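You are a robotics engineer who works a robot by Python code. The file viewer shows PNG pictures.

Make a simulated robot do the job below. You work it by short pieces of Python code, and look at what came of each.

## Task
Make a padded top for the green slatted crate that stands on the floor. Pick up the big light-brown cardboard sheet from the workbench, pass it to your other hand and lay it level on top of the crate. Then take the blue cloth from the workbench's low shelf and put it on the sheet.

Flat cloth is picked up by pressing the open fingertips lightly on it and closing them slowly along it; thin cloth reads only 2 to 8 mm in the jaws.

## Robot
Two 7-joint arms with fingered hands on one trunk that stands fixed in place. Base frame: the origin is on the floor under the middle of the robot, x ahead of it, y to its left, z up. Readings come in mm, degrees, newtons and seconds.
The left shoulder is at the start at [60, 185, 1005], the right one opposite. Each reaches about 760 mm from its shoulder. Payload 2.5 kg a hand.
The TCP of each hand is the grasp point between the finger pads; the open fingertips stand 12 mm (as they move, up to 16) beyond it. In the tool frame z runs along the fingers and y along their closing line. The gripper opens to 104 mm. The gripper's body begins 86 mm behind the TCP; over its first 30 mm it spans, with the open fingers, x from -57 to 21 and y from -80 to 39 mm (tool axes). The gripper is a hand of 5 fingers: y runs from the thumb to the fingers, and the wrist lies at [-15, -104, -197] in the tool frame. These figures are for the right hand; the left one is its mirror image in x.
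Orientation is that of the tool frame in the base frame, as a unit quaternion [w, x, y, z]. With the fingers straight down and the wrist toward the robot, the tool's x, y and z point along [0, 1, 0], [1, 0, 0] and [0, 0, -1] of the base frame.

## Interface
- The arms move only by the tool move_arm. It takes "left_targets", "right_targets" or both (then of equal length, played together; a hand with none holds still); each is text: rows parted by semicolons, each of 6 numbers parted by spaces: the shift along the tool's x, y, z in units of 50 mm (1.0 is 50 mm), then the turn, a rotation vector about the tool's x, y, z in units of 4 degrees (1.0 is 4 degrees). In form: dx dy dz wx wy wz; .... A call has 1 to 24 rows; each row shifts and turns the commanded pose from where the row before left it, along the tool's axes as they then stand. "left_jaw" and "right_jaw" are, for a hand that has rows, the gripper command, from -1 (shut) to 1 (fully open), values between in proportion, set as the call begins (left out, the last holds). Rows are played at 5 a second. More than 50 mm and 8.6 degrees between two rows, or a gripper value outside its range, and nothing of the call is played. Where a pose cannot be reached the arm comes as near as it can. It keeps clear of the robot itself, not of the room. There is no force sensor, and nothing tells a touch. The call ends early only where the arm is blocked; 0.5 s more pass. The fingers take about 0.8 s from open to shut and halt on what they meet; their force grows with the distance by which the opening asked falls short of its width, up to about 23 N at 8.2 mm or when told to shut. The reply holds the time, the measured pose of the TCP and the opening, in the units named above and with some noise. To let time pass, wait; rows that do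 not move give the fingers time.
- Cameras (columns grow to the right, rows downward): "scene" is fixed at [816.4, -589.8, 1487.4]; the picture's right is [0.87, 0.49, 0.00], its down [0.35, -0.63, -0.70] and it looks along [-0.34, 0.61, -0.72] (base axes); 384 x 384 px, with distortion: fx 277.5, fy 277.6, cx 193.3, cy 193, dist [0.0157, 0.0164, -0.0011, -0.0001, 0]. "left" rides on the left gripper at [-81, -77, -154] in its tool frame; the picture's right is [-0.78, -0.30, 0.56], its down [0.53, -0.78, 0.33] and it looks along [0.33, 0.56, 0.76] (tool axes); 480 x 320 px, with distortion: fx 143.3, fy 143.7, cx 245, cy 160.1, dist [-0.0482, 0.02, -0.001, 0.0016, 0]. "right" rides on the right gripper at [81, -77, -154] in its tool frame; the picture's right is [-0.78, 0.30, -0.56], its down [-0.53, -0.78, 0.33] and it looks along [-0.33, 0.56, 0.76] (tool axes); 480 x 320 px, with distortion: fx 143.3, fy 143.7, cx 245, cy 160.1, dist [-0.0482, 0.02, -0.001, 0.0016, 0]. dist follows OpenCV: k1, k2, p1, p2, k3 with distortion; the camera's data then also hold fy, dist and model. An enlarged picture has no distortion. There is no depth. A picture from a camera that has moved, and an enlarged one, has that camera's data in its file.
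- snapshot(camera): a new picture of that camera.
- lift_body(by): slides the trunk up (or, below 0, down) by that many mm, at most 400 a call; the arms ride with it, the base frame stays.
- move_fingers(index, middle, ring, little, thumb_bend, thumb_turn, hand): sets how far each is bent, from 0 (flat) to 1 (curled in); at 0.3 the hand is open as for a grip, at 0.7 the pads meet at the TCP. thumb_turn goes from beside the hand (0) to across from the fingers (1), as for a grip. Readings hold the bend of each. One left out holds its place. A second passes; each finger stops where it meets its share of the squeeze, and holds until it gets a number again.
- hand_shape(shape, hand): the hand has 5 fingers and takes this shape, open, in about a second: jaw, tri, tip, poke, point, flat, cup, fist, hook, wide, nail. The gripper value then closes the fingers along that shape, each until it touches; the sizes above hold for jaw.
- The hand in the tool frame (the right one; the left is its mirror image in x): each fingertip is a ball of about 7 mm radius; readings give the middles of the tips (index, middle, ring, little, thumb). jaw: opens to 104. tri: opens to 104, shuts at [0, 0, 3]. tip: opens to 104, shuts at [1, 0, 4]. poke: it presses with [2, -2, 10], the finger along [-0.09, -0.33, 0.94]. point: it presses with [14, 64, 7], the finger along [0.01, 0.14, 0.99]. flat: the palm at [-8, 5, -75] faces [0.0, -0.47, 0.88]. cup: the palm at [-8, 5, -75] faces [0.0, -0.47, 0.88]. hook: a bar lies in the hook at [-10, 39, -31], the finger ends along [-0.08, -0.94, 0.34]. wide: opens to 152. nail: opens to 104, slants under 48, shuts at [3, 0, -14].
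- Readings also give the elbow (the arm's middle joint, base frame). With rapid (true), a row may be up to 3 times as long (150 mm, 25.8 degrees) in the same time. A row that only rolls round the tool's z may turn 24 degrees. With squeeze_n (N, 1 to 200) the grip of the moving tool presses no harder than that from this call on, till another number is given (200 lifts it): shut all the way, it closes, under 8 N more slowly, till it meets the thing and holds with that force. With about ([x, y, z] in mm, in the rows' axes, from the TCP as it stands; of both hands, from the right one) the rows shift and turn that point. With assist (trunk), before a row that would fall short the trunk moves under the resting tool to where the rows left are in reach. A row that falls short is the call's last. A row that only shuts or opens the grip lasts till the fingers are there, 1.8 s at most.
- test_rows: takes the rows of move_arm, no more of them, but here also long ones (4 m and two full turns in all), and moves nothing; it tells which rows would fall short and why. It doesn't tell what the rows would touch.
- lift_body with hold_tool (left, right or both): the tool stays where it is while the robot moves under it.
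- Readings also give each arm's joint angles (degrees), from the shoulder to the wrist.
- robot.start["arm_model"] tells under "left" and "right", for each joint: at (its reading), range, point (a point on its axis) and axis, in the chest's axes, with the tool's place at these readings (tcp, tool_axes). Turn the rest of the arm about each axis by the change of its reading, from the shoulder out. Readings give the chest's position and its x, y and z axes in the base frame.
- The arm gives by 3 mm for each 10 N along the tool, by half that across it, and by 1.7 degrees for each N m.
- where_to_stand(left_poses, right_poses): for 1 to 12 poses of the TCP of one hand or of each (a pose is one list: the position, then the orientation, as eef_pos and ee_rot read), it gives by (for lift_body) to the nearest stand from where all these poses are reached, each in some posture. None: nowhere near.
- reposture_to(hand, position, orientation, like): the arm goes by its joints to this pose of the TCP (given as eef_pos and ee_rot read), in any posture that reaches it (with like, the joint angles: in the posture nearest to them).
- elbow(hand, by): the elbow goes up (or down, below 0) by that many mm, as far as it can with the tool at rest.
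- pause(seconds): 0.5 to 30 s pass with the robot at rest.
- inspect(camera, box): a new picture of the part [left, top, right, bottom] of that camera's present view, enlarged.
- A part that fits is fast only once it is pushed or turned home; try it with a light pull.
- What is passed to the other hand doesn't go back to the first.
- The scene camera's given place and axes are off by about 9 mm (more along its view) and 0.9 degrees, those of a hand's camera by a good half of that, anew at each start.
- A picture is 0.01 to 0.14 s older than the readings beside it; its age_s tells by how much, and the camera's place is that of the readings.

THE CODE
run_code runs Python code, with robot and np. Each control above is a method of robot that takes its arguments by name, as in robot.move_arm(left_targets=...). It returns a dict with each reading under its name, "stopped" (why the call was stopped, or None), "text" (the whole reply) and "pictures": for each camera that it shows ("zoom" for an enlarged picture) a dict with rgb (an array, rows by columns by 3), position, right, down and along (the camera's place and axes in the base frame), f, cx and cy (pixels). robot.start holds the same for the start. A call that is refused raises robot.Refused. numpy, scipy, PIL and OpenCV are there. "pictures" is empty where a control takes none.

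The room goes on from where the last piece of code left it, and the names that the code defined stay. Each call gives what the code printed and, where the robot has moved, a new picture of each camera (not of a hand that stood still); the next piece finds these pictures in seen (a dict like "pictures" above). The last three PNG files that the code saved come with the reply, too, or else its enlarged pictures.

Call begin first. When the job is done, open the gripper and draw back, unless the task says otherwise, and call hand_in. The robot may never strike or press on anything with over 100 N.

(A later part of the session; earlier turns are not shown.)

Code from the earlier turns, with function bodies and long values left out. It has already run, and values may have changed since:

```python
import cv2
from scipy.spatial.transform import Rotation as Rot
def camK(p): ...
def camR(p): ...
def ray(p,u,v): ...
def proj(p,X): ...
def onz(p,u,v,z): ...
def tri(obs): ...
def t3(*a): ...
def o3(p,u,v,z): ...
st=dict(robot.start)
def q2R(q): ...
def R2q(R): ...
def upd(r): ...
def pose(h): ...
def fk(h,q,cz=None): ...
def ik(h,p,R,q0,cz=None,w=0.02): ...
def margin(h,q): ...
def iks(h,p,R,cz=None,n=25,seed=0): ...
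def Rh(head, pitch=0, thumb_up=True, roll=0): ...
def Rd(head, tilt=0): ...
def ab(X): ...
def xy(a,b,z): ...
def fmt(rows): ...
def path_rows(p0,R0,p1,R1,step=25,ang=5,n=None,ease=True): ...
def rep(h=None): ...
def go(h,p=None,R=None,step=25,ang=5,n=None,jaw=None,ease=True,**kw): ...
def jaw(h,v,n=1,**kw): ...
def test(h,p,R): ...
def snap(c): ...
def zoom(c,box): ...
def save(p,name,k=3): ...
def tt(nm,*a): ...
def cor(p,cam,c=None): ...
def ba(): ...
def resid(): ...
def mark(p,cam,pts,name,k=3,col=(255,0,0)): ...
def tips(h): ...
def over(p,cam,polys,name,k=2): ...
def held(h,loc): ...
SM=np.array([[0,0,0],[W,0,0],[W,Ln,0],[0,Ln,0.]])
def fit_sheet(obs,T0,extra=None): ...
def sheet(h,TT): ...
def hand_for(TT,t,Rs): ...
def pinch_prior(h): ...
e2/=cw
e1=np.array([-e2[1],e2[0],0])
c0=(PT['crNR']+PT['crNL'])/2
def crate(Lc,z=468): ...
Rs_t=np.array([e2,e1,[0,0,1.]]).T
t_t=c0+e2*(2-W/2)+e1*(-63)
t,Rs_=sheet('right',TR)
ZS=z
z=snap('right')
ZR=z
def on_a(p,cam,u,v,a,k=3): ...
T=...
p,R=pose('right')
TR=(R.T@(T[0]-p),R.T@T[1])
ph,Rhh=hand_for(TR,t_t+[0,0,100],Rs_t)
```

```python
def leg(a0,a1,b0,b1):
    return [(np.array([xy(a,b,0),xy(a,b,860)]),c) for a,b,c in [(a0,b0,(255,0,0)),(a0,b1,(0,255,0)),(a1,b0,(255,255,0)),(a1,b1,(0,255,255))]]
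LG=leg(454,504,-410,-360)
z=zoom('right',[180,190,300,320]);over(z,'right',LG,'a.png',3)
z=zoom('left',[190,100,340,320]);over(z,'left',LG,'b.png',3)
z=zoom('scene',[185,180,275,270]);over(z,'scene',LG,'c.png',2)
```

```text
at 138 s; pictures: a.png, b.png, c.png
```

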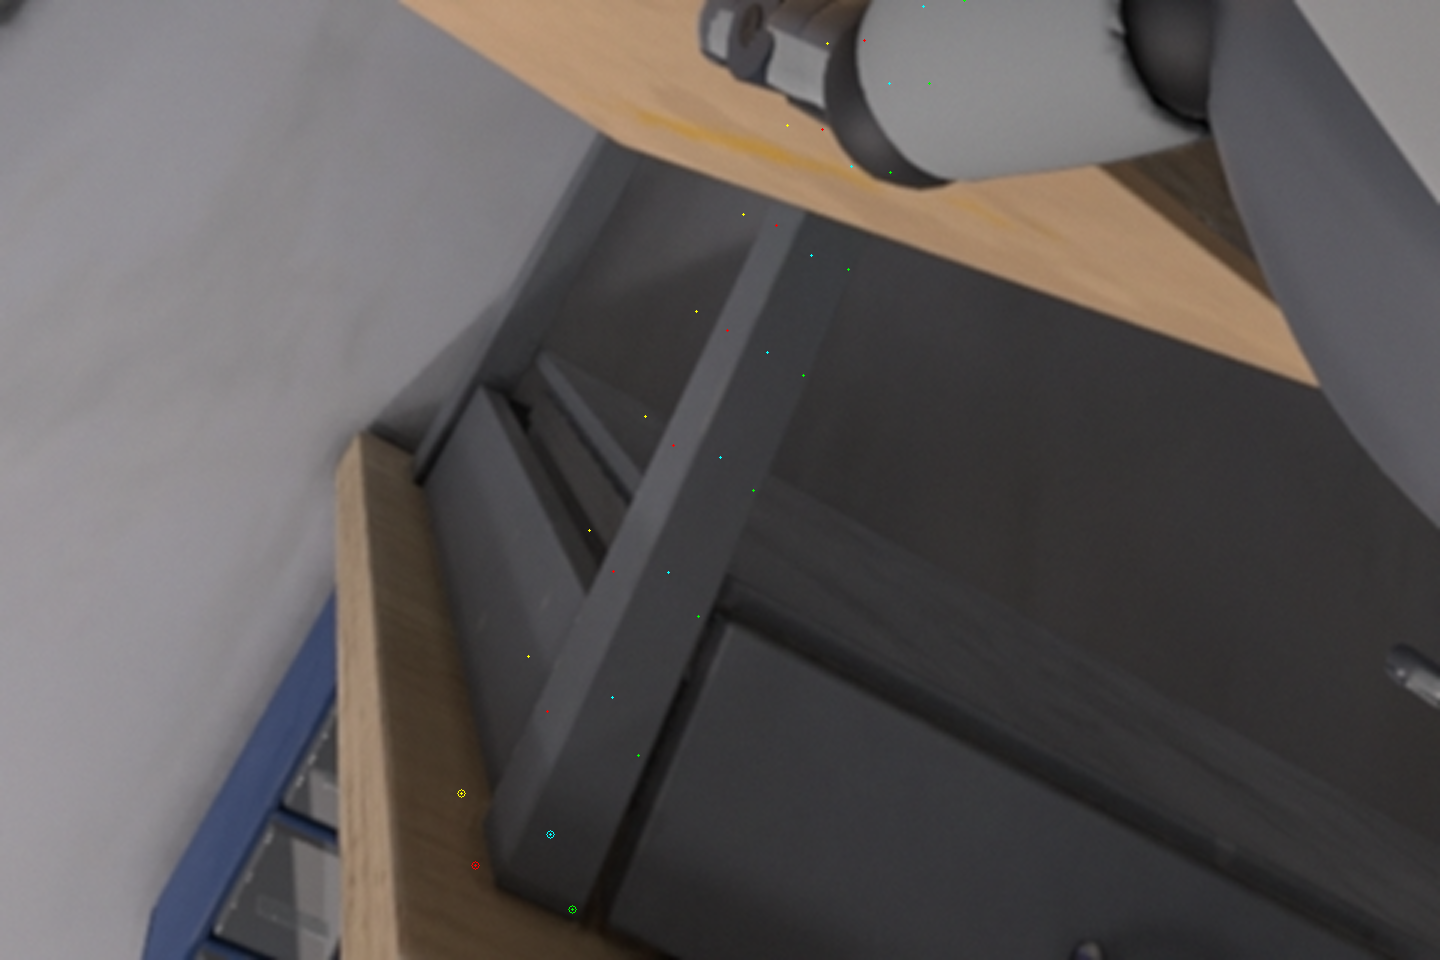

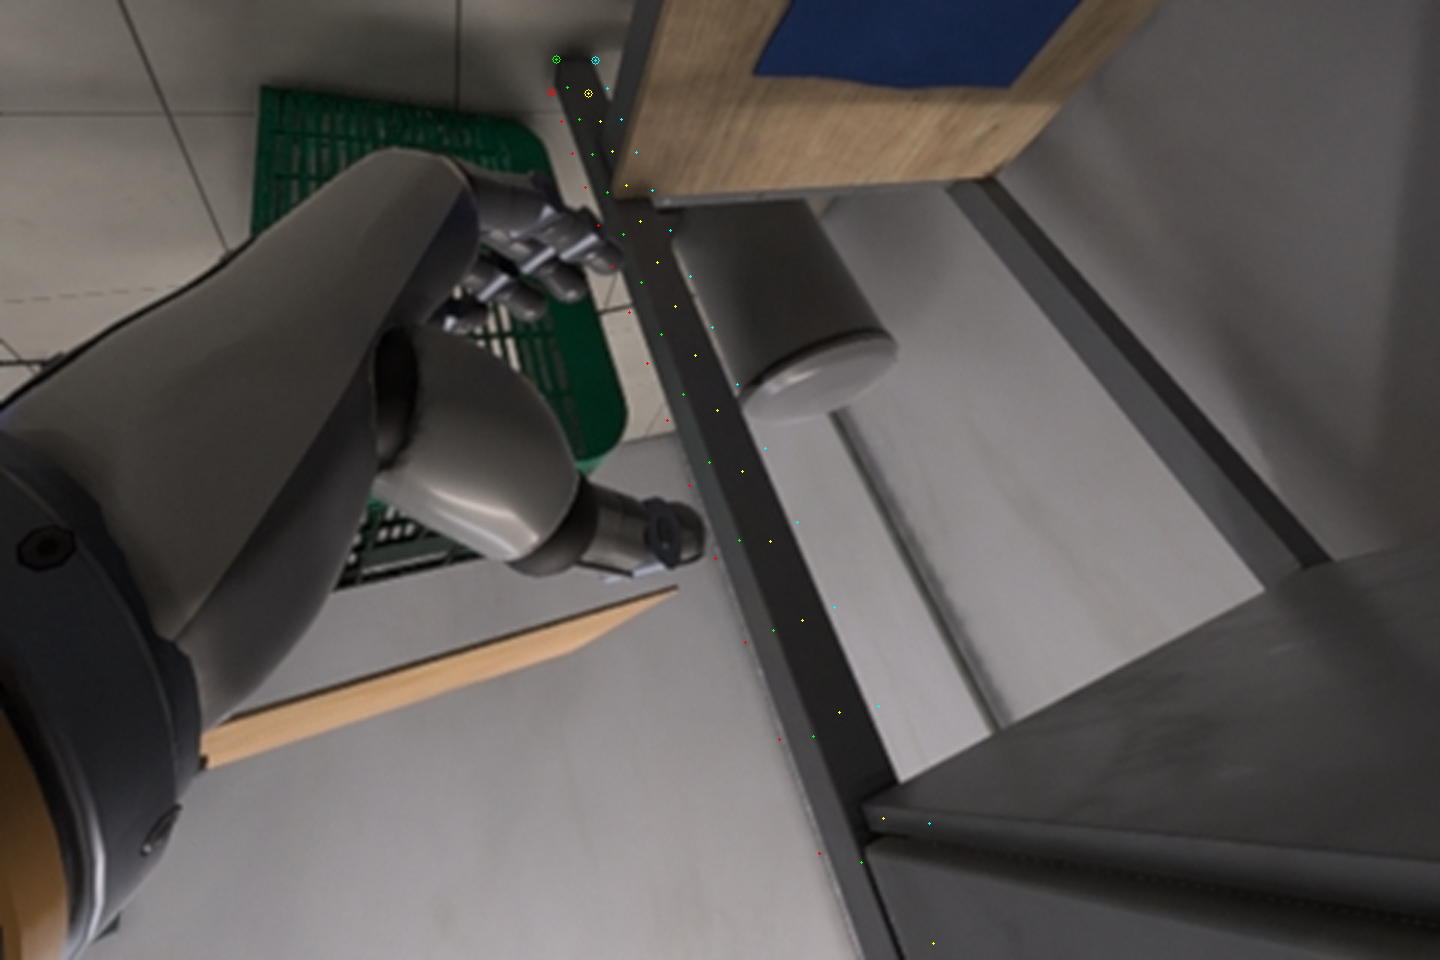

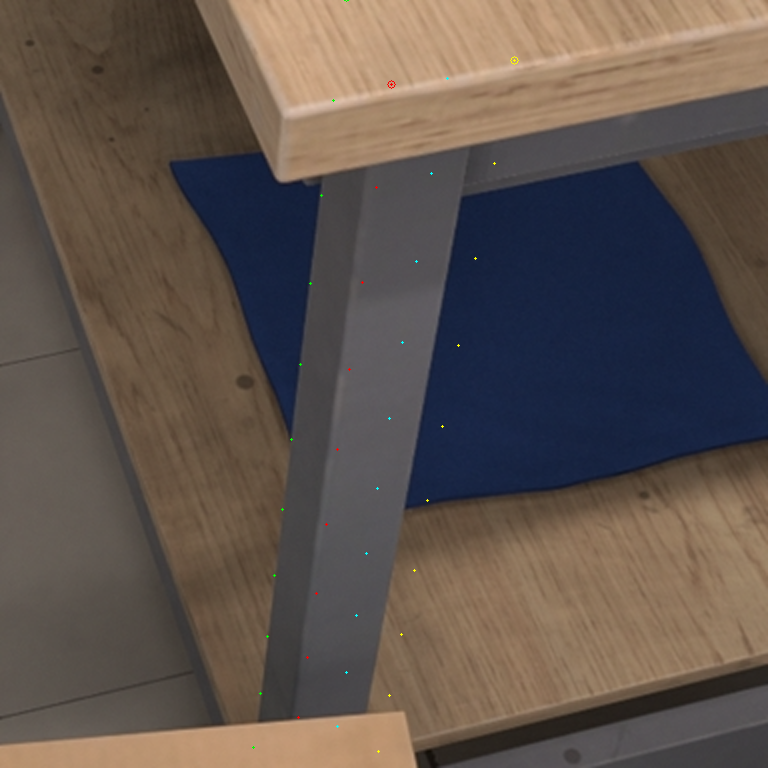

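```python
go('right',ph,Rhh,step=10);rep('right')
r=upd(robot.lift_body(by=-75));rep('right')
t,Rs_=sheet('right',TR);print(t+SM@Rs_.T)
print('tips rel crate (e1,e2,z)',[( round((x-c0)@e1,1),round((x-c0)@e2,1),round(x[2],1)) for x in tips('right')])
z=snap('right');over(z,'right',[(t+SM@Rs_.T,(255,0,0)),(crate(270),(255,255,0))],'b.png',3);ZR=z
z=zoom('left',[130,110,290,290]);over(z,'left',[(t+SM@Rs_.T,(255,0,0)),(crate(270),(255,255,0))],'c.png',3)
```

```text
right p [ 429.8 -317.6  565.7] z [0.777, 0.596, 0.202] y [0.211, 0.055, -0.976] w 0.0 q [  -9.7   50.1  -18.3   68.5  -26.9   36.9 -123.9] elb [48.9, -386.8, 793.3]
chest 970.9 stopped None t 140.8
right p [ 430.2 -317.1  491. ] z [0.776, 0.597, 0.201] y [0.21, 0.056, -0.976] w 0.0 q [  -9.8   50.5  -18.7   68.7  -26.2   36.6 -124.3] elb [48.5, -389.3, 720.6]
chest 896.7 stopped None t 142.2
[[ 313.2 -214.7  495.1]
 [ 484.3 -459.3  496.1]
 [ 812.1 -230.1  496.5]
 [ 641.    14.5  495.5]]
tips rel crate (e1,e2,z) [(np.float64(-21.5), np.float64(10.0), np.float64(486.9)), (np.float64(-21.7), np.float64(-7.4), np.float64(486.5)), (np.float64(-27.3), np.float64(-23.5), np.float64(485.9)), (np.float64(-38.8), np.float64(-37.8), np.float64(483.1)), (np.float64(-26.6), np.float64(4.1), np.float64(499.9))]
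at 142 s; pictures: scene, right, left, b.png, c.png
```

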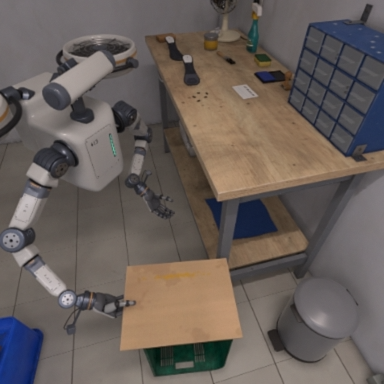

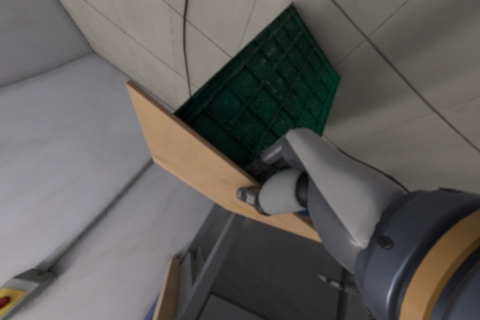

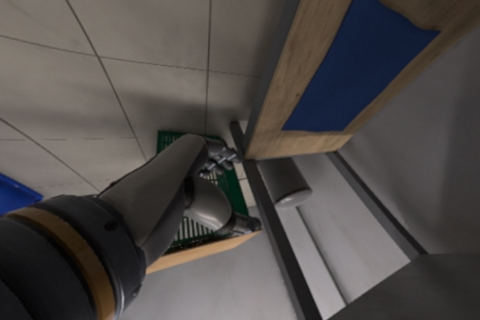

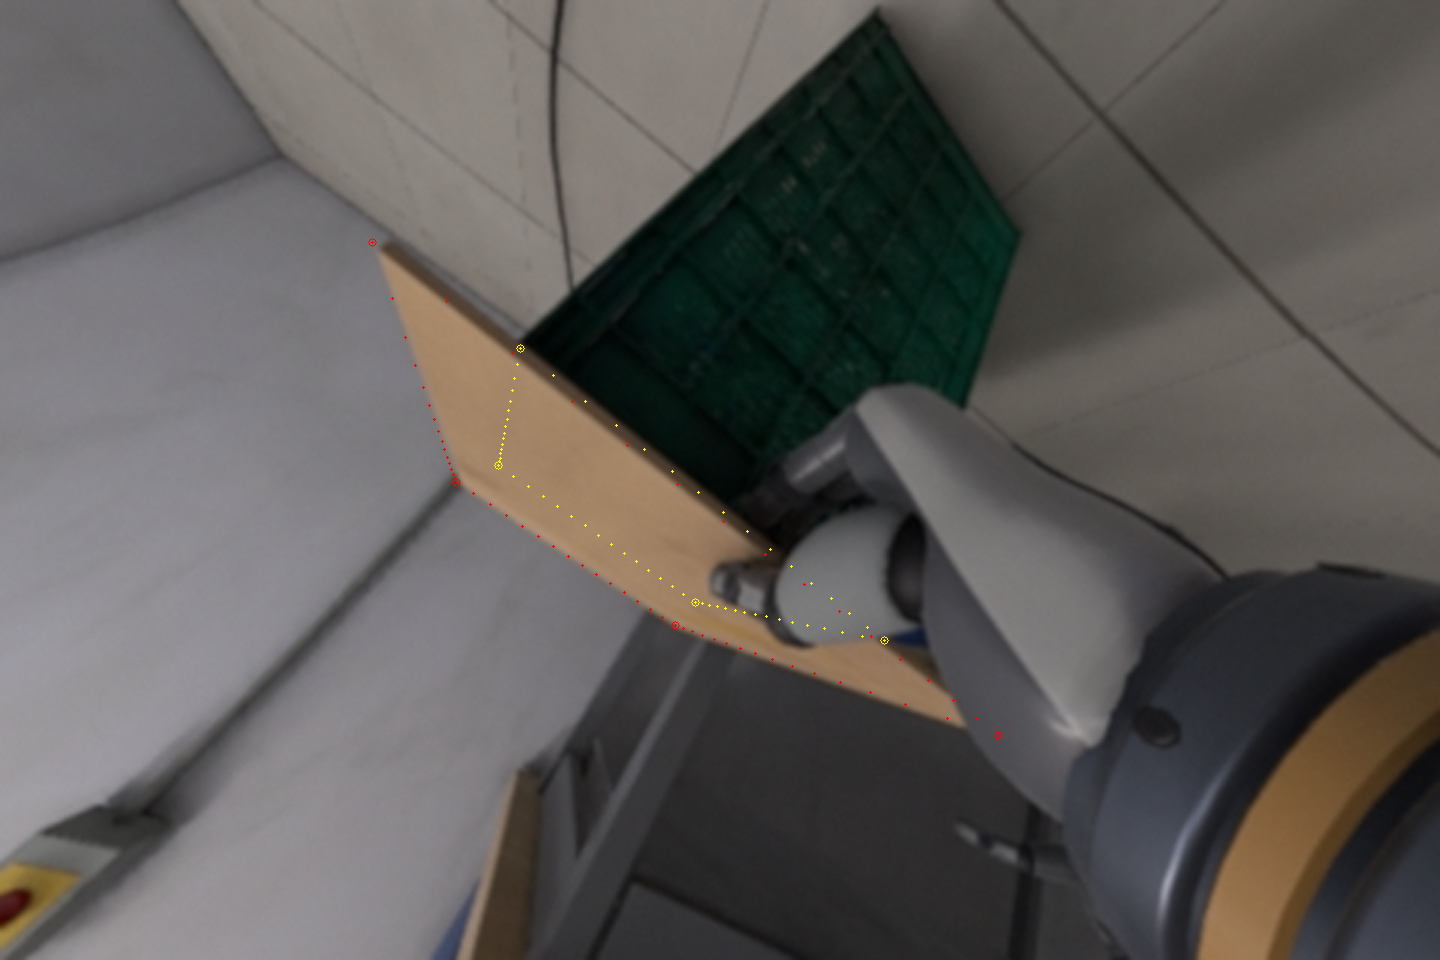

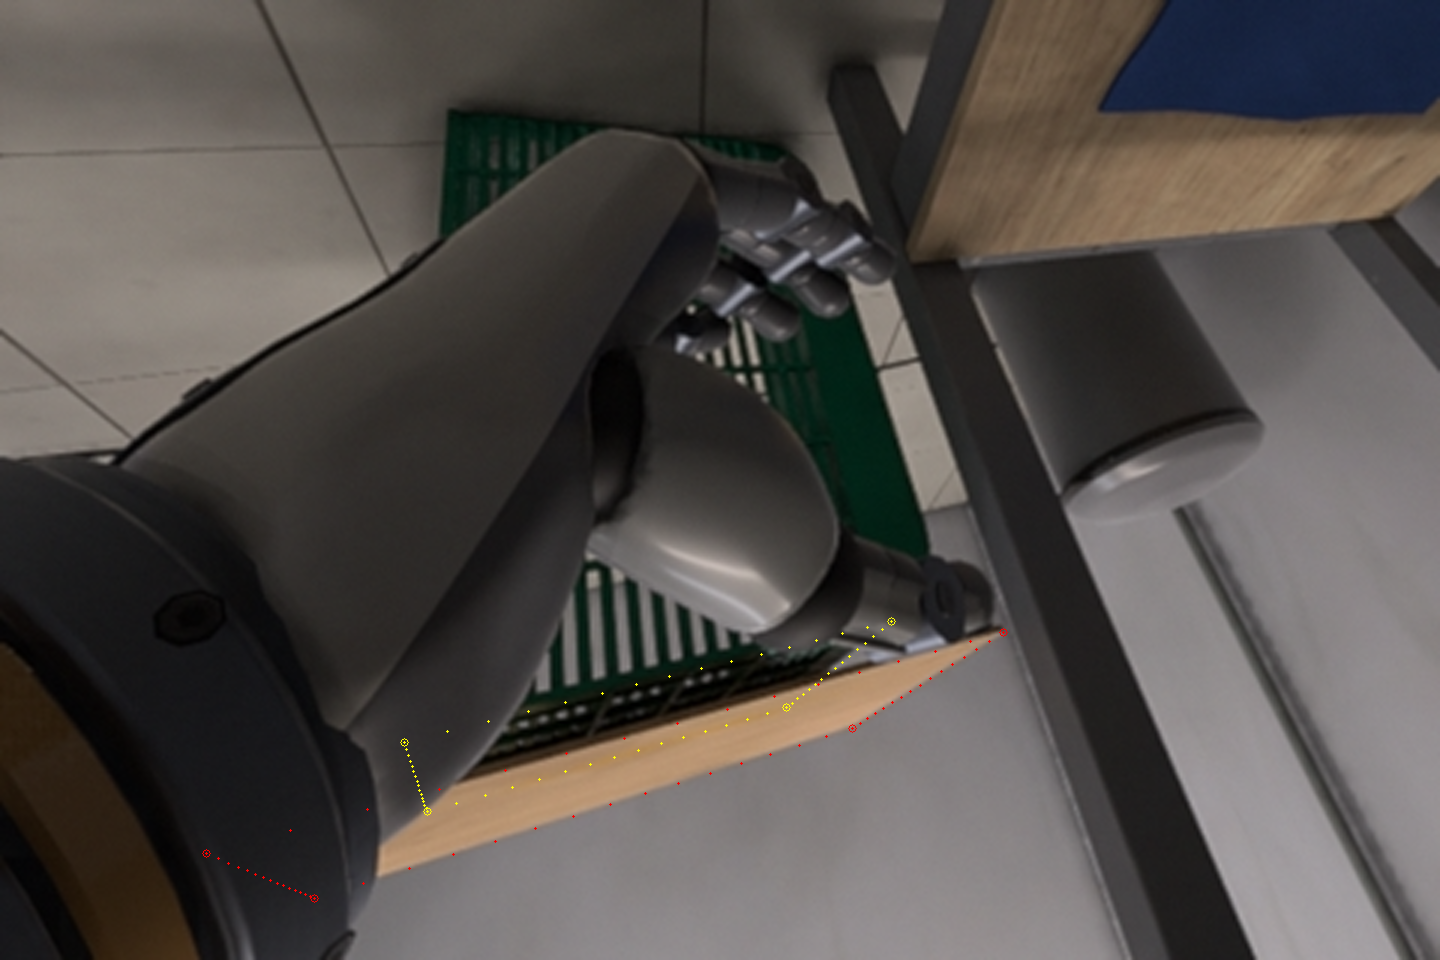

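```python
def sheetmask(p):
    hsv=cv2.cvtColor(p['rgb'],cv2.COLOR_RGB2HSV);return (hsv[...,0]>6)&(hsv[...,0]<22)&(hsv[...,1]>55)&(hsv[...,2]>100)
def edge_meas():
    z=zoom('right',[115,70,255,230]);m=sheetmask(z)
    n,lab,stt,cen=cv2.connectedComponentsWithStats(m.astype(np.uint8));i=1+np.argmax(stt[1:,4]);m=lab==i
    return z,[int(np.max(np.nonzero(m[:,c])[0])) if m[:,c].any() else None for c in (130,160,200,240)],stt[i]
p0,R0=pose('right');z,e,s_=edge_meas();print(p0[2],e,s_)
for zt in [480,476,473]:
    go('right',[p0[0],p0[1],zt],R0,step=3);z,e,s_=edge_meas();print(pose('right')[0],e,s_)
save(z,'a.png',2)
t,Rs_=sheet('right',TR)
z=zoom('left',[130,150,290,300]);over(z,'left',[(t+SM@Rs_.T,(255,0,0)),(crate(270),(255,255,0))],'c.png',3)
```

```text
491.0 [49, 128, 195, 220] [  123    24   357   296 24231]
[ 429.3 -317.1  481.2] [48, 129, 196, 221] [  123    24   357   296 24534]
[ 430.3 -316.1  475.9] [48, 129, 195, 221] [  123    24   357   296 24457]
[ 430.  -317.3  473.6] [49, 129, 195, 221] [  123    25   357   295 24339]
at 145 s; pictures: scene, right, left, a.png, c.png
```

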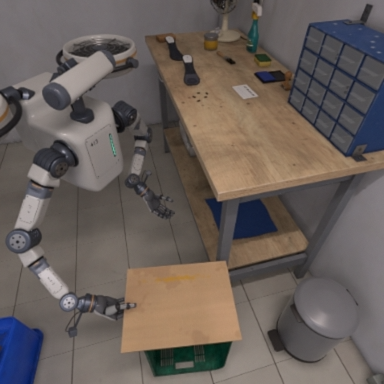

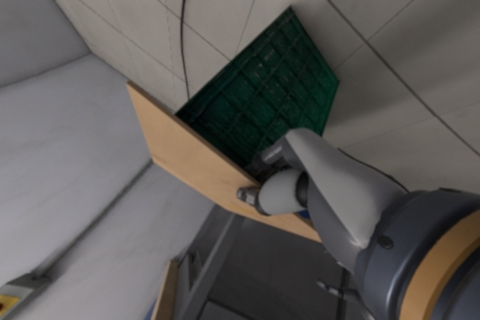

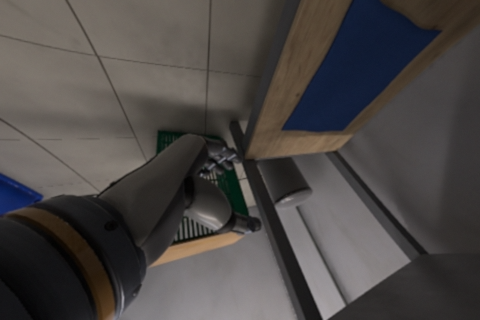

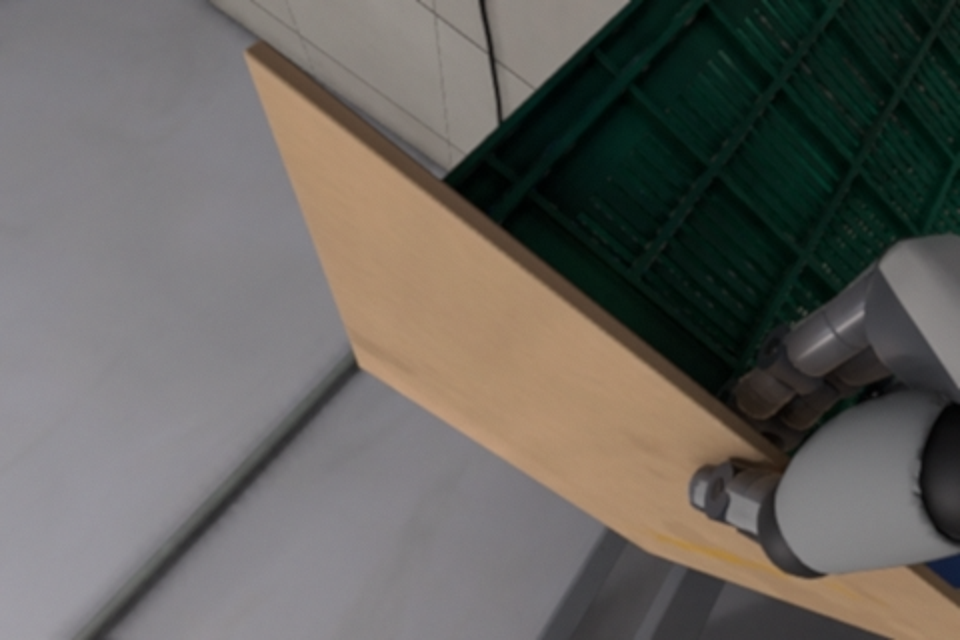

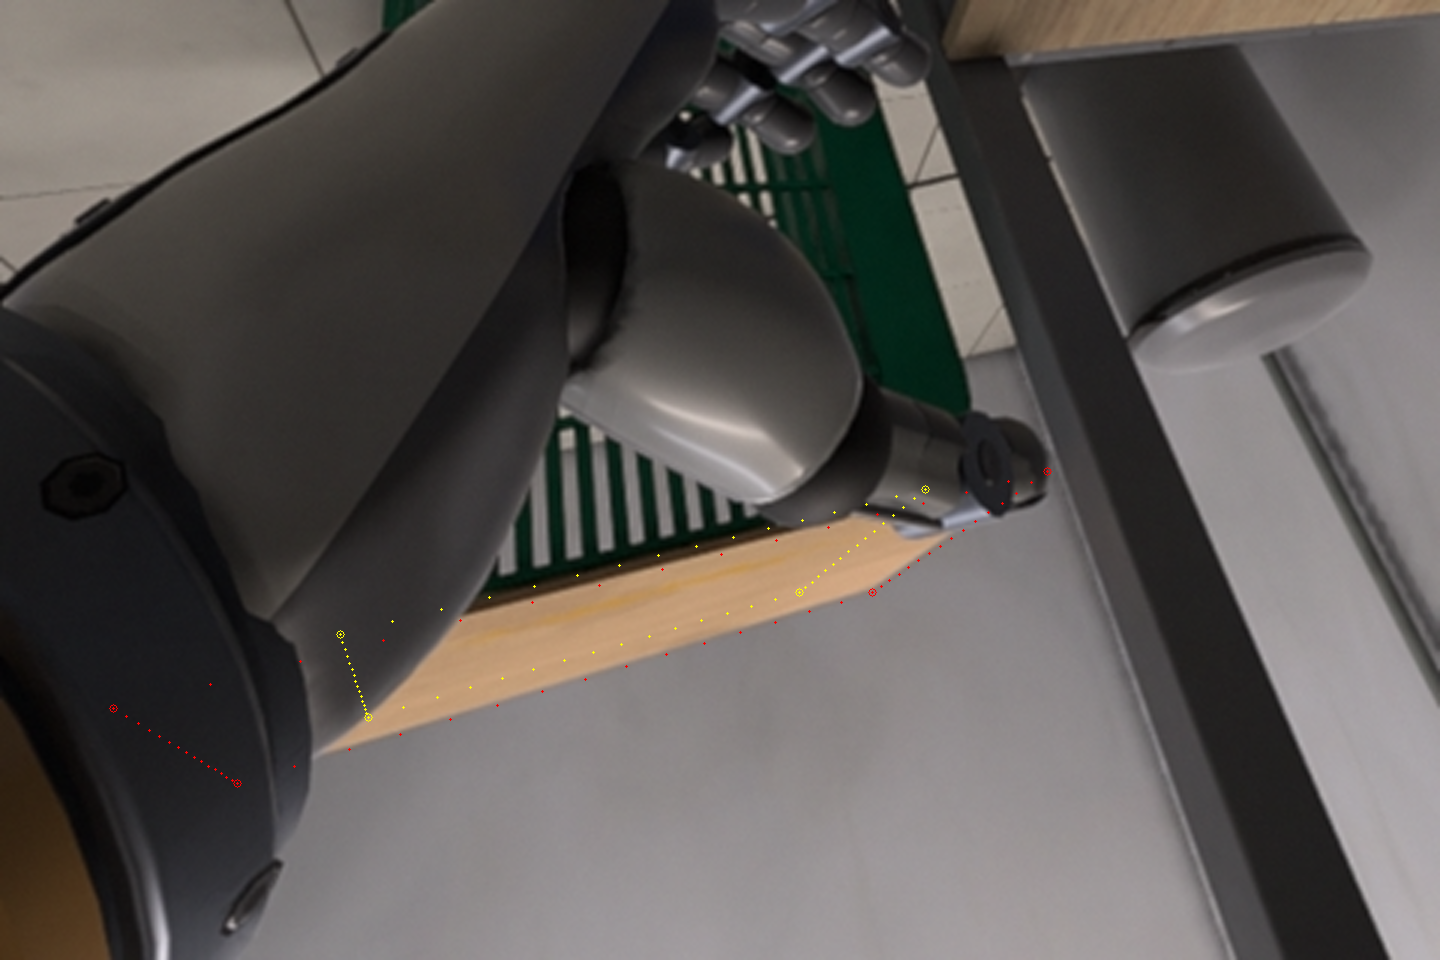

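```python
def shift(h,d,n=1,**kw):
    p,R=pose(h);row=np.r_[R.T@np.array(d,float)/50/n,0,0,0]
    r=upd(robot.move_arm(**{h+'_targets':fmt([row]*n)},**kw))
    if r['stopped']: print('STOPPED',r['stopped'])
    return r
e0=np.array([49,129,195,221])
for i in range(6):
    shift('right',[0,0,-2]);z,e,s_=edge_meas();print(pose('right')[0],e,s_)
    if np.abs(np.array(e)-e0)[1:].max()>=2: break
save(z,'a.png',2)
```

```text
[ 430.8 -318.4  472.3] [48, 129, 195, 221] [  123    24   357   296 24599]
[ 431.6 -316.6  470.4] [46, 133, 199, 225] [  124    23   356   297 25770]
at 146 s; pictures: scene, right, left, a.png
```

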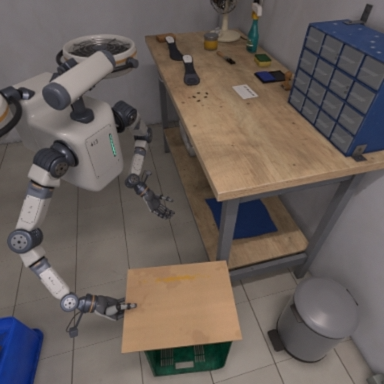

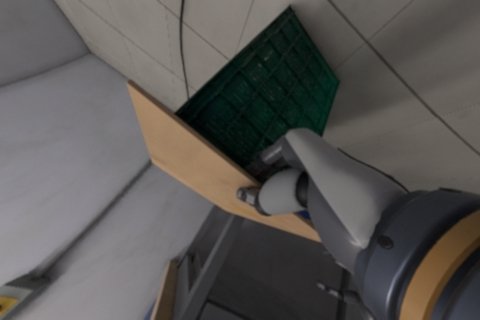

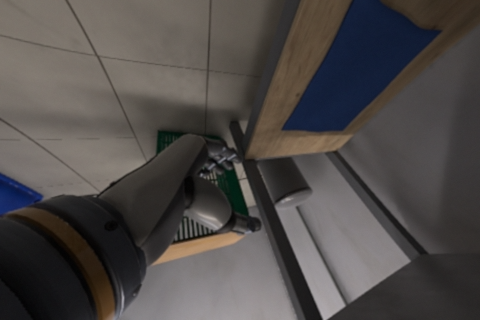

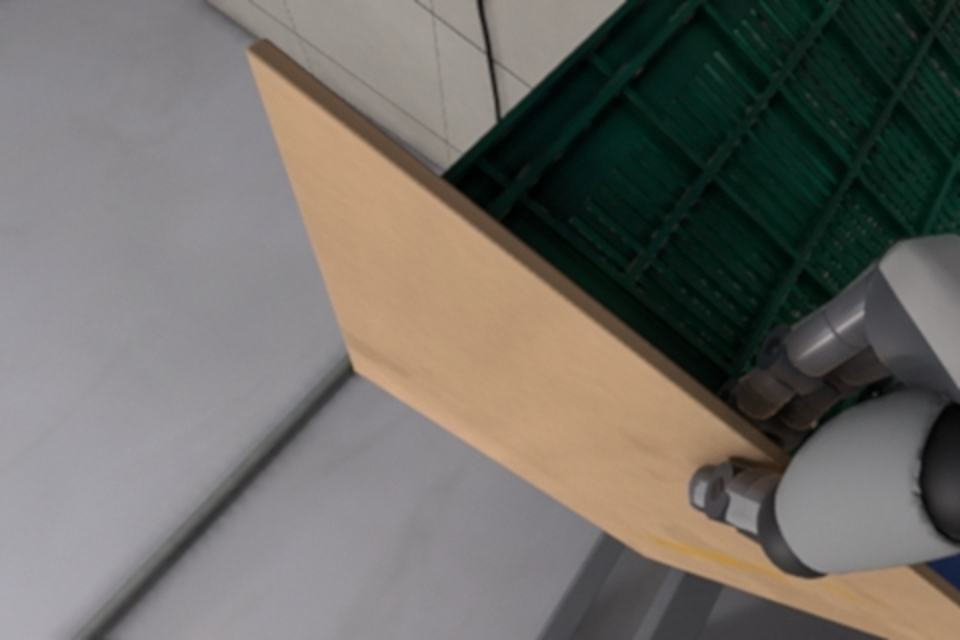

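```python
r=jaw('right',-0.7,n=3);r=jaw('right',-0.3,n=4);rep('right')
print('tips rel crate (e1,e2,z)',[np.array([(x-c0)@e1,(x-c0)@e2,x[2]]) for x in tips('right')])
z,e,s_=edge_meas();save(z,'a.png',2)
p,R=pose('right');go('right',p-e1*90,R,step=12);rep('right')
z=zoom('scene',[100,215,269,384]);over(z,'scene',[(t_t+[0,0,3]+SM@Rs_t.T,(255,0,0)),(crate(270,471),(255,255,0))],'b.png',3)
```

```text
right p [ 431.3 -316.6  470.3] z [0.775, 0.597, 0.207] y [0.215, 0.059, -0.975] w 34.5 q [  -5.7   46.1  -19.9   60.3  -27.5   40.8 -127.2] elb [59.1, -375.7, 705.3]
chest 896.7 stopped None t 149.1
tips rel crate (e1,e2,z) [array([-15. ,  12.6, 447. ]), array([-16.3,  -6. , 445.3]), array([-20.7, -22.1, 442.7]), array([-32. , -36.1, 436.5]), array([-27.7,   2.5, 496.7])]
right p [ 357.8 -369.7  470.3] z [0.774, 0.598, 0.205] y [0.213, 0.059, -0.975] w 34.5 q [ -18.5   49.1  -10.5   57.   -22.2   52.1 -134.1] elb [20.8, -386.4, 720.5]
chest 896.7 stopped None t 151.6
at 152 s; pictures: scene, right, left, a.png, b.png
```

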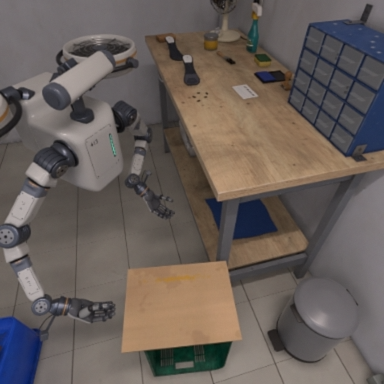

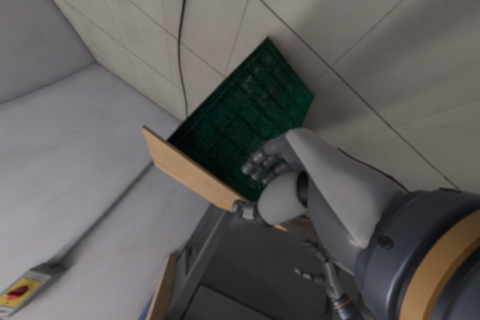

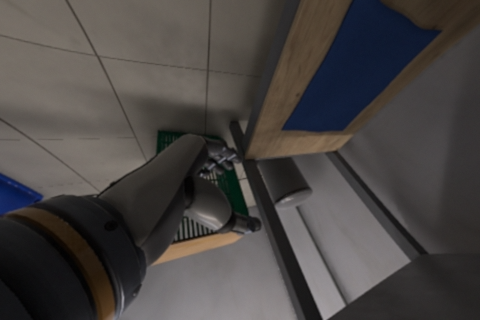

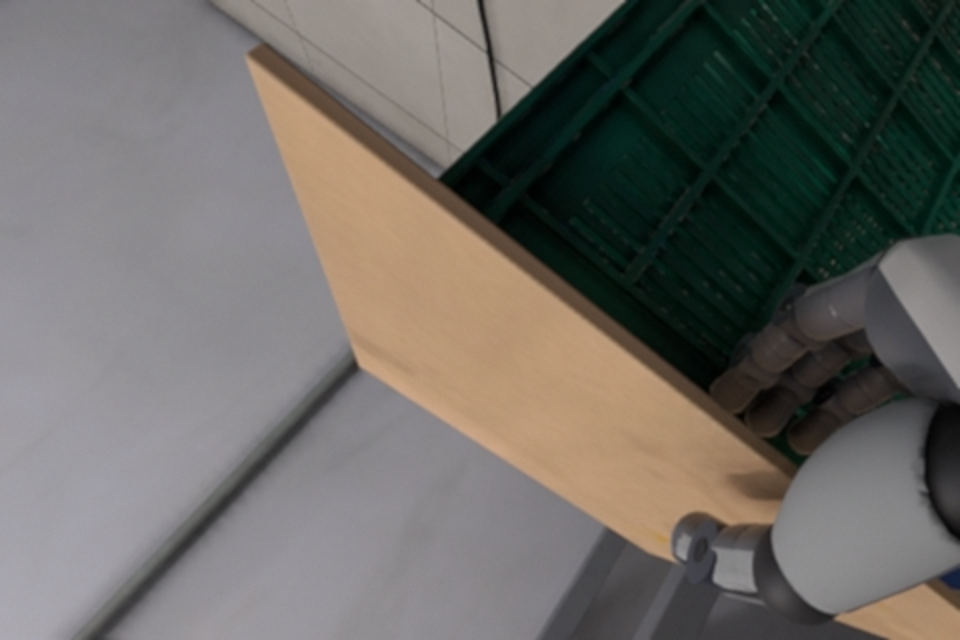

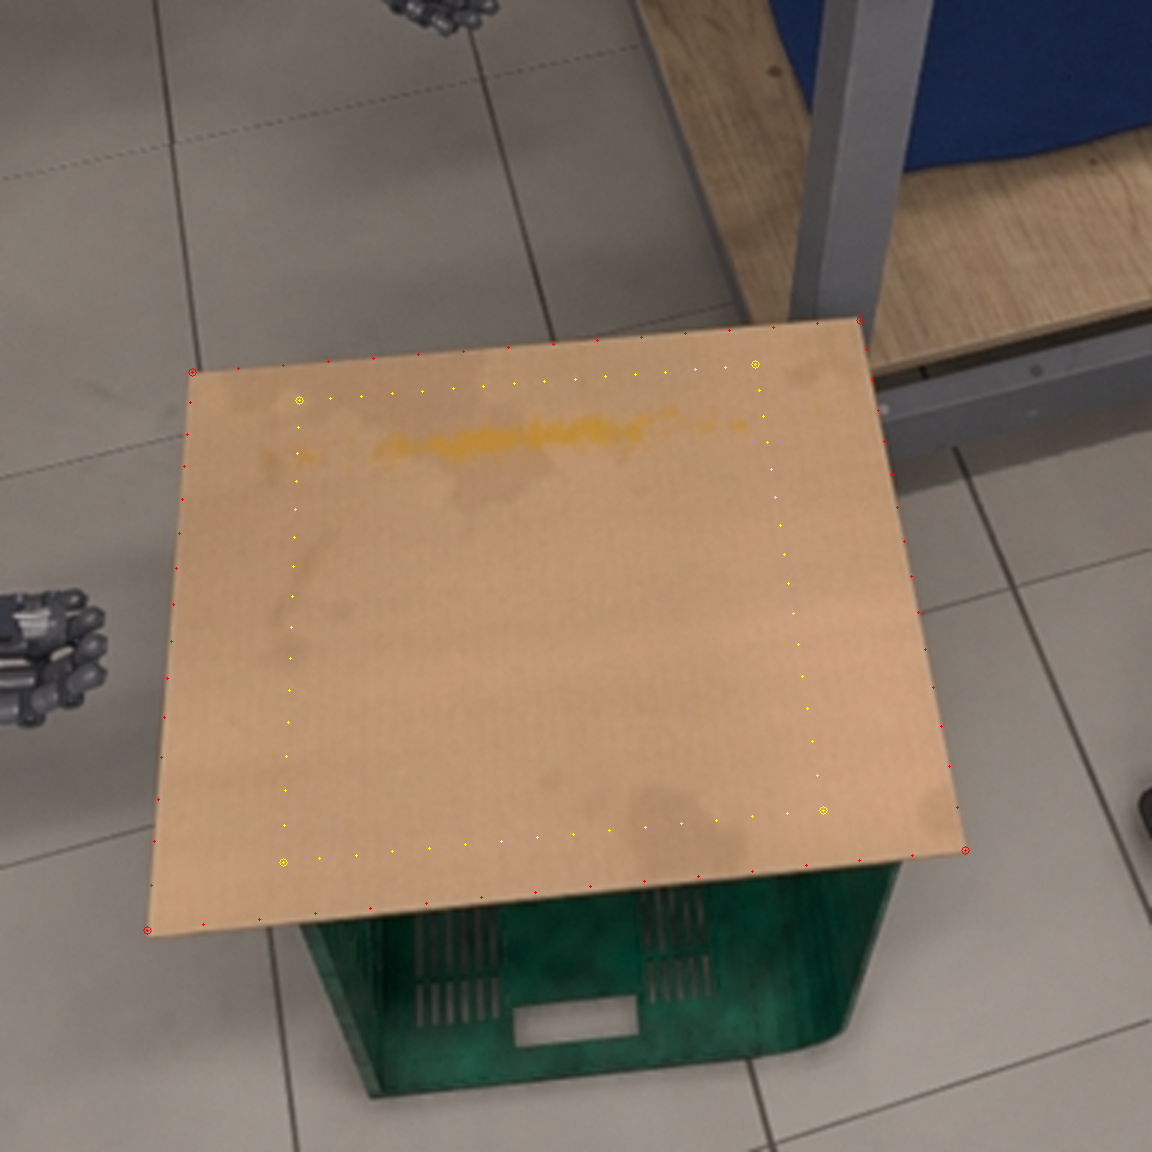

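```python
SHEET_REF=zoom('scene',[100,215,269,384])
def dbox(P,lo,hi): 
    d=np.maximum(np.maximum(np.array(lo)-P,P-np.array(hi)),0);return np.linalg.norm(d,axis=1)
def env(P):
    P=np.atleast_2d(P);Q=np.c_[(P[:,0]+P[:,1])/2**.5,(P[:,1]-P[:,0])/2**.5,P[:,2]];E=np.c_[(P-c0)@e1,(P-c0)@e2,P[:,2]]
    return {'top':dbox(Q,[395,-450,858],[1100,1000,905]),'drawer':dbox(Q,[450,-400,730],[1000,900,860]),'handle':dbox(Q,[410,-115,780],[455,50,815]),
     'leg':dbox(Q,[452,-403,0],[498,-357,860]),'shelf':dbox(Q,[453,-400,190],[1000,900,247]),'crate':dbox(E,[0,-128,0],[322,132,471]),'sheet':dbox(E,[-65,-150,471],[339,154,476]),
     'bin':dbox(P,[-600,-1100,0],[60,-520,330]),'floor':P[:,2]}
def body(h,q,cz,fingers=True):
    p,R,J=fk(h,q,cz);sx=1 if h=='right' else -1;pts=[];rad=[];nm=[]
    for a,b,r,n_ in [(J[1],J[3],58,'upper'),(J[3],J[5],50,'fore')]:
        for s in np.linspace(0,1,6): pts.append(a+(b-a)*s);rad.append(r);nm.append(n_)
    L=[([-15,-70,-152],42,'hand'),([-15,-35,-110],40,'hand'),([-15,0,-80],40,'hand'),([81,-77,-154],25,'cam'),([8,35,-55],18,'kn'),([-42,25,-62],18,'kn'),([5,-35,-55],18,'th')]
    if fingers: L+=[([6,50,3],8,'tip'),([-28,50,3],8,'tip'),([-45,50,-12],8,'tip'),([0,-50,3],8,'tip')]
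    for l,r,n_ in L: pts.append(p+R@(np.array(l)*[sx,1,1]));rad.append(r);nm.append(n_)
    return np.array(pts),np.array(rad),nm
def clear(h,q,cz,fingers=True,skip=()):
    P,rad,nm=body(h,q,cz,fingers);best=(1e9,)
    for k,d in env(P).items():
        if k in skip: continue
        i=np.argmin(d-rad)
        if d[i]-rad[i]<best[0]: best=(round(float(d[i]-rad[i])),k,nm[i])
    return best
for nm,h,p,R,cz in [('L drag','left',xy(595,-45,260),Rd(45),650),('L drag end','left',xy(497,-45,260),Rd(45),650),('L pick','left',xy(500,80,260),Rd(45),605),('R pick','right',xy(500,-172,260),Rd(45),605),
   ('L far','left',[603,-39,755],Rd(20,60),1000),('R far','right',[746,-244,755],Rd(20,60),1000),
   ('L near','left',c0-5*e1-125*e2+[0,0,30],Rd(25,10),850),('R near','right',c0-5*e1+125*e2+[0,0,30],Rd(25,10),850)]:
    o=iks(h,p,R,cz,n=10);print(nm,np.array(p),len(o))
    for m,q,e in o[:3]: print('   ',round(m),q,e,clear(h,q,cz,False))
```

```text
L drag [452.5 388.9 260. ] 10
    39 [  9.4  16.4  13.9  94.3  -5.5 -75.6  31.9] [121.3 265.6 398.9] (50, 'shelf', 'kn')
    39 [  7.5  28.9   2.4  94.3   2.9 -75.9  45.5] [110.5 316.1 418.6] (50, 'shelf', 'kn')
    24 [ 15.7   0.6  29.4  94.3 -16.3 -72.2  14. ] [149.7 197.7 394.9] (50, 'shelf', 'kn')
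L drag end [383.3 319.6 260. ] 7
    28 [ -6.5   9.7   9.3 115.9 -12.1 -81.7  38.1] [ 49.7 233.6 383.8] (50, 'shelf', 'kn')
    28 [ -6.1  38.9 -10.7 116.    2.4 -84.3  68.4] [ 57.  351.5 436.5] (50, 'shelf', 'kn')
    28 [ 52.3  69.5 -91.4 116.   21.7 -74.4 112.8] [149.2 431.  580.3] (50, 'shelf', 'th')
L pick [297.  410.1 260. ] 9
    16 [ -2.7  -5.4  47.5 128.4   0.4 -85.6  -3.2] [ 60.6 174.3 334.5] (50, 'shelf', 'kn')
    16 [ -9.3   1.2  42.4 128.4   3.9 -85.2   6.5] [ 30.9 204.2 336.5] (50, 'shelf', 'kn')
    16 [-15.8   8.9  37.7 128.4   7.5 -84.2  16.8] [  3.2 238.7 345.8] (50, 'shelf', 'kn')
R pick [475.2 231.9 260. ] 6
    4 [  66.7  -19.4  -88.9   44.2 -128.5   46.5 -152. ] [288.  -76.5 507.1] (50, 'shelf', 'kn')
    3 [  63.1  -19.7  -81.6   44.2 -134.8   49.1 -155.1] [282.2 -75.5 495.7] (50, 'shelf', 'kn')
    3 [  59.9  -20.3  -74.9   44.2 -140.6   51.3 -158.3] [275.9 -73.2 485.8] (50, 'shelf', 'th')
L far [603 -39 755] 5
    13 [ 56.1 -10.3 -93.7  50.9 -36.1 -89.4 108.3] [276.8 116.8 852.8] (35, 'top', 'kn')
    12 [ 46.3 -11.3 -74.7  50.9 -56.4 -82.1 101.3] [252.4 113.  823.7] (35, 'top', 'kn')
    8 [ 38.  -15.  -57.3  50.9 -74.6 -73.7  97.4] [226.4  99.  804.5] (35, 'top', 'kn')
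R far [ 746 -244  755] 0
L near [ 373.9 -199.2  498. ] 0
R near [ 517.  -404.2  498. ] 9
    57 [ 27.9  54.3 -21.5  59.4  94.2 -49.6 -54. ] [ 152.8 -400.2  714.3] (52, 'sheet', 'th')
    34 [  76.7   65.2 -113.4   59.5  -15.6   28.2   98.8] [ 184.5 -422.5  812.3] (52, 'sheet', 'th')
    33 [ 34.9  20.7  40.7  59.4  35.2 -81.8 -70.3] [ 214.4 -292.7  655.4] (52, 'sheet', 'th')
at 152 s; pictures: 160_zoom.png
```

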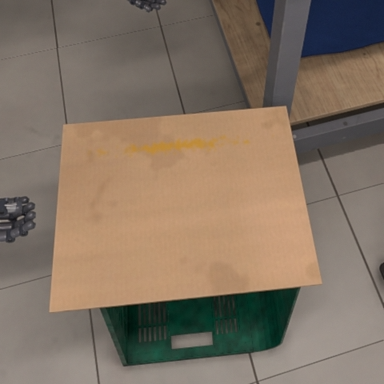

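```python
def jq(h): return np.array(st[h+'_joint angles'],float)
def cz(): return st['chest position'][2]
def poses_to_rows(P):
    rows=[]
    for (p0,R0),(p1,R1) in zip(P[:-1],P[1:]):
        rows.append(np.r_[R0.T@(p1-p0)/50,np.degrees(Rot.from_matrix(R0.T@R1).as_rotvec())/4])
    return rows
def jpath(h,q1,n,show=True):
    q0=jq(h);P=[];cl=[]
    for s in np.linspace(0,1,n+1):
        s=0.6*s+0.4*(0.5-0.5*np.cos(np.pi*s));q=q0+(q1-q0)*s;p,R,_=fk(h,q);P.append((p,R));cl.append(clear(h,q,cz()))
    rows=poses_to_rows(P)
    if show: print('min clear',min(cl),'max step',max(np.linalg.norm(r[:3])*50 for r in rows),max(np.linalg.norm(r[3:])*4 for r in rows),'tcp',[P[i][0].round().tolist() for i in range(0,n+1,max(1,n//5))])
    return rows
def play(h,rows,**kw):
    for i in range(0,len(rows),24):
        r=upd(robot.move_arm(**{h+'_targets':fmt(rows[i:i+24])},**kw))
        if r['stopped']: print('STOPPED',r['stopped']);break
    return r
qL,e=ik('left',xy(300,-20,440),Rd(30),[-10,30,-10,100,0,-75,55]);print(qL,e)
rowsL=jpath('left',qL,36)
print(robot.test_rows(left_targets=fmt(rowsL[:24]))['text'])
```

```text
[-40.7  24.9 -21.7 127.7 -32.2 -66.3  72.2] 0.013141881208388956
min clear (140, 'top', 'upper') max step 5.000710408423257 6.816473466598417 tcp [[289.0, 150.0, 483.0], [281.0, 173.0, 475.0], [261.0, 193.0, 458.0], [237.0, 198.0, 441.0], [226.0, 195.0, 436.0], [226.0, 197.0, 439.0]]
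every row is in reach
left fingertips at the last pose, as now bent (base frame): [[272.0, 180.0, 425.0], [277.0, 193.0, 434.0], [283.0, 204.0, 446.0], [286.0, 208.0, 465.0], [186.0, 212.0, 440.0]]
at 152 s; pictures: scene
```

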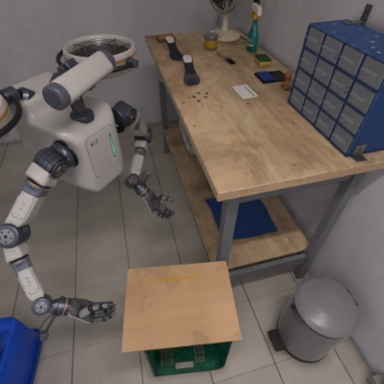

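```python
qL,e=ik('left',np.array([300,225,420.]),Rd(30),[-10,30,-10,100,0,-75,55]);print(qL,e)
rowsL=jpath('left',qL,34)
play('left',rowsL);rep()
save(snap('left'),'a.png')
```

```text
[-25.9  24.7 -17.5 116.4 -20.  -64.8  65.1] 0.007997113712863563
min clear (140, 'top', 'upper') max step 5.731831697984325 7.203640820799442 tcp [[289.0, 150.0, 483.0], [295.0, 177.0, 473.0], [294.0, 205.0, 455.0], [287.0, 221.0, 434.0], [286.0, 222.0, 421.0], [294.0, 223.0, 418.0]]
left p [299.5 225.8 418.7] z [0.001, -0.005, -1.0] y [0.865, 0.501, -0.001] w 79.1 q [-29.   11.9  -7.6 116.2 -21.  -59.6  50.7] elb [-51.8, 238.0, 655.5]
right p [ 358.  -369.5  470.2] z [0.777, 0.595, 0.204] y [0.211, 0.058, -0.976] w 34.5 q [ -18.3   49.   -10.6   56.8  -22.2   52.2 -134.2] elb [22.5, -387.0, 719.8]
chest 897.0 stopped None t 159.3
at 159 s; pictures: scene, left, a.png
```

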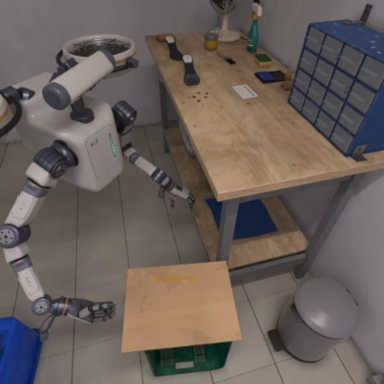

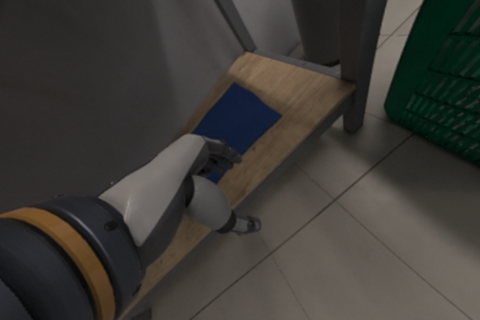

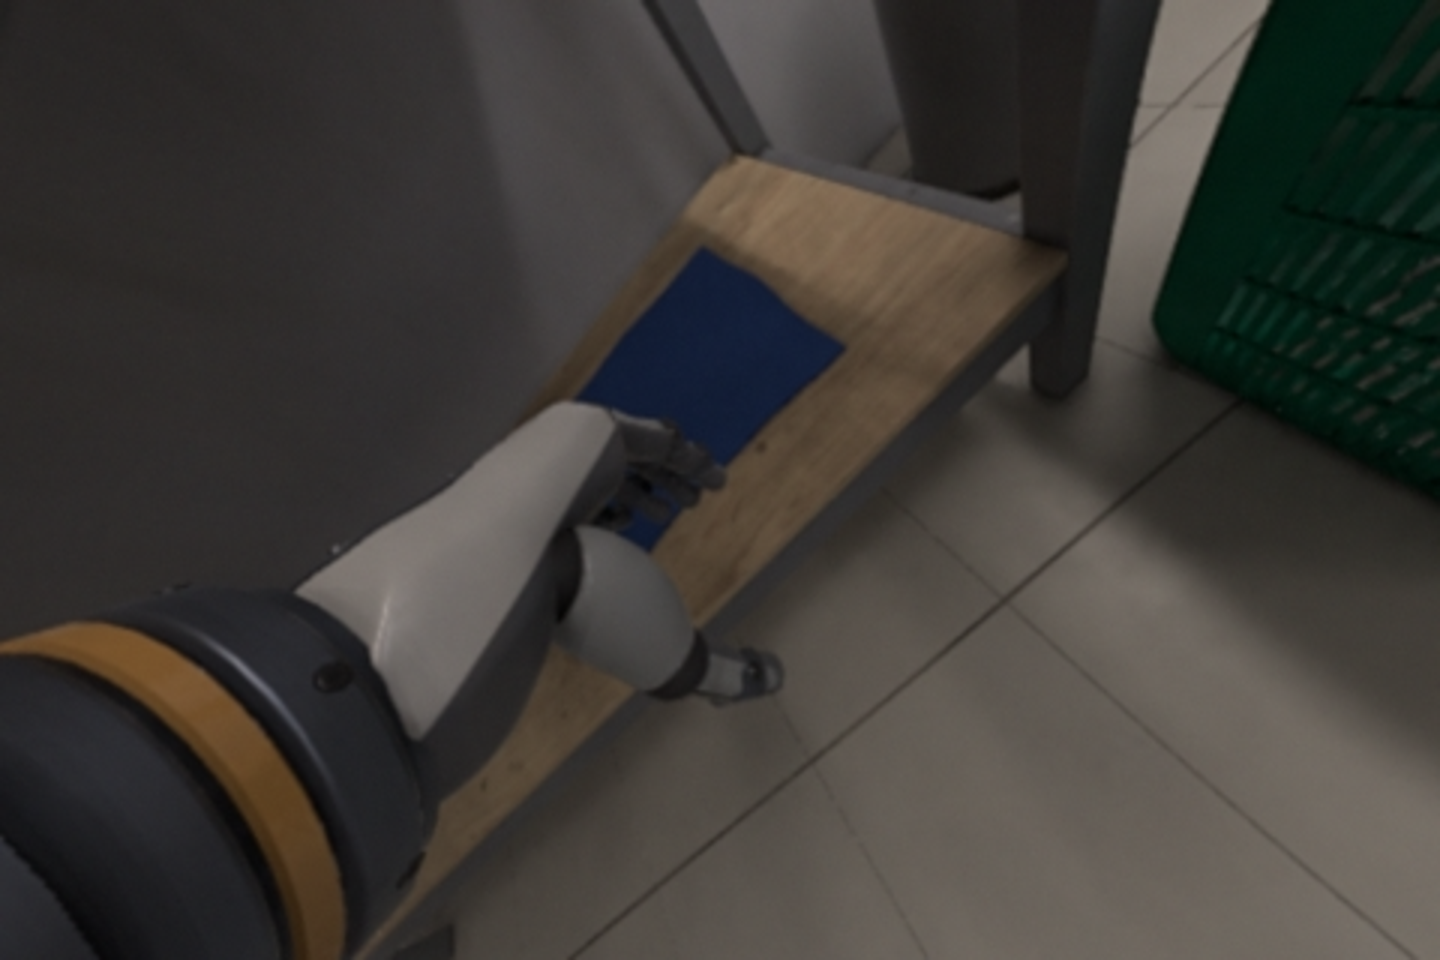

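```python
P9=dict(seen)
p,R=pose('right');print(test('right',p+[0,0,170],R))
go('right',p+[0,0,170],R,step=30);rep('right')
qR,e=ik('right',np.array([450,-150,630.]),Rd(30),[30,30,-50,105,0,-70,75]);print(qR,e)
rowsR=jpath('right',qR,44)
```

```text
every row is in reach
right fingertips at the last pose, as now bent (base frame): [[369.0, -369.0, 616.0], [359.0, -356.0, 615.0], [346.0, -344.0, 612.0], [328.0, -339.0, 606.0], [354.0, -368.0, 666.0]]
right p [ 356.3 -367.6  641.8] z [0.779, 0.596, 0.197] y [0.206, 0.054, -0.977] w 34.5 q [ -67.8   61.    37.6  100.2  -23.    38.5 -111.2] elb [-44.6, -423.8, 834.4]
chest 895.6 stopped None t 161.3
[ 39.4  52.3 -42.5 115.7  54.2 -69.4  18.3] 0.01993192691161266
min clear (112, 'sheet', 'tip') max step 13.178085924606917 6.043444734598157 tcp [[356.0, -369.0, 641.0], [416.0, -392.0, 655.0], [471.0, -400.0, 646.0], [508.0, -343.0, 617.0], [505.0, -242.0, 609.0], [469.0, -168.0, 622.0]]
at 161 s; pictures: scene, right
```

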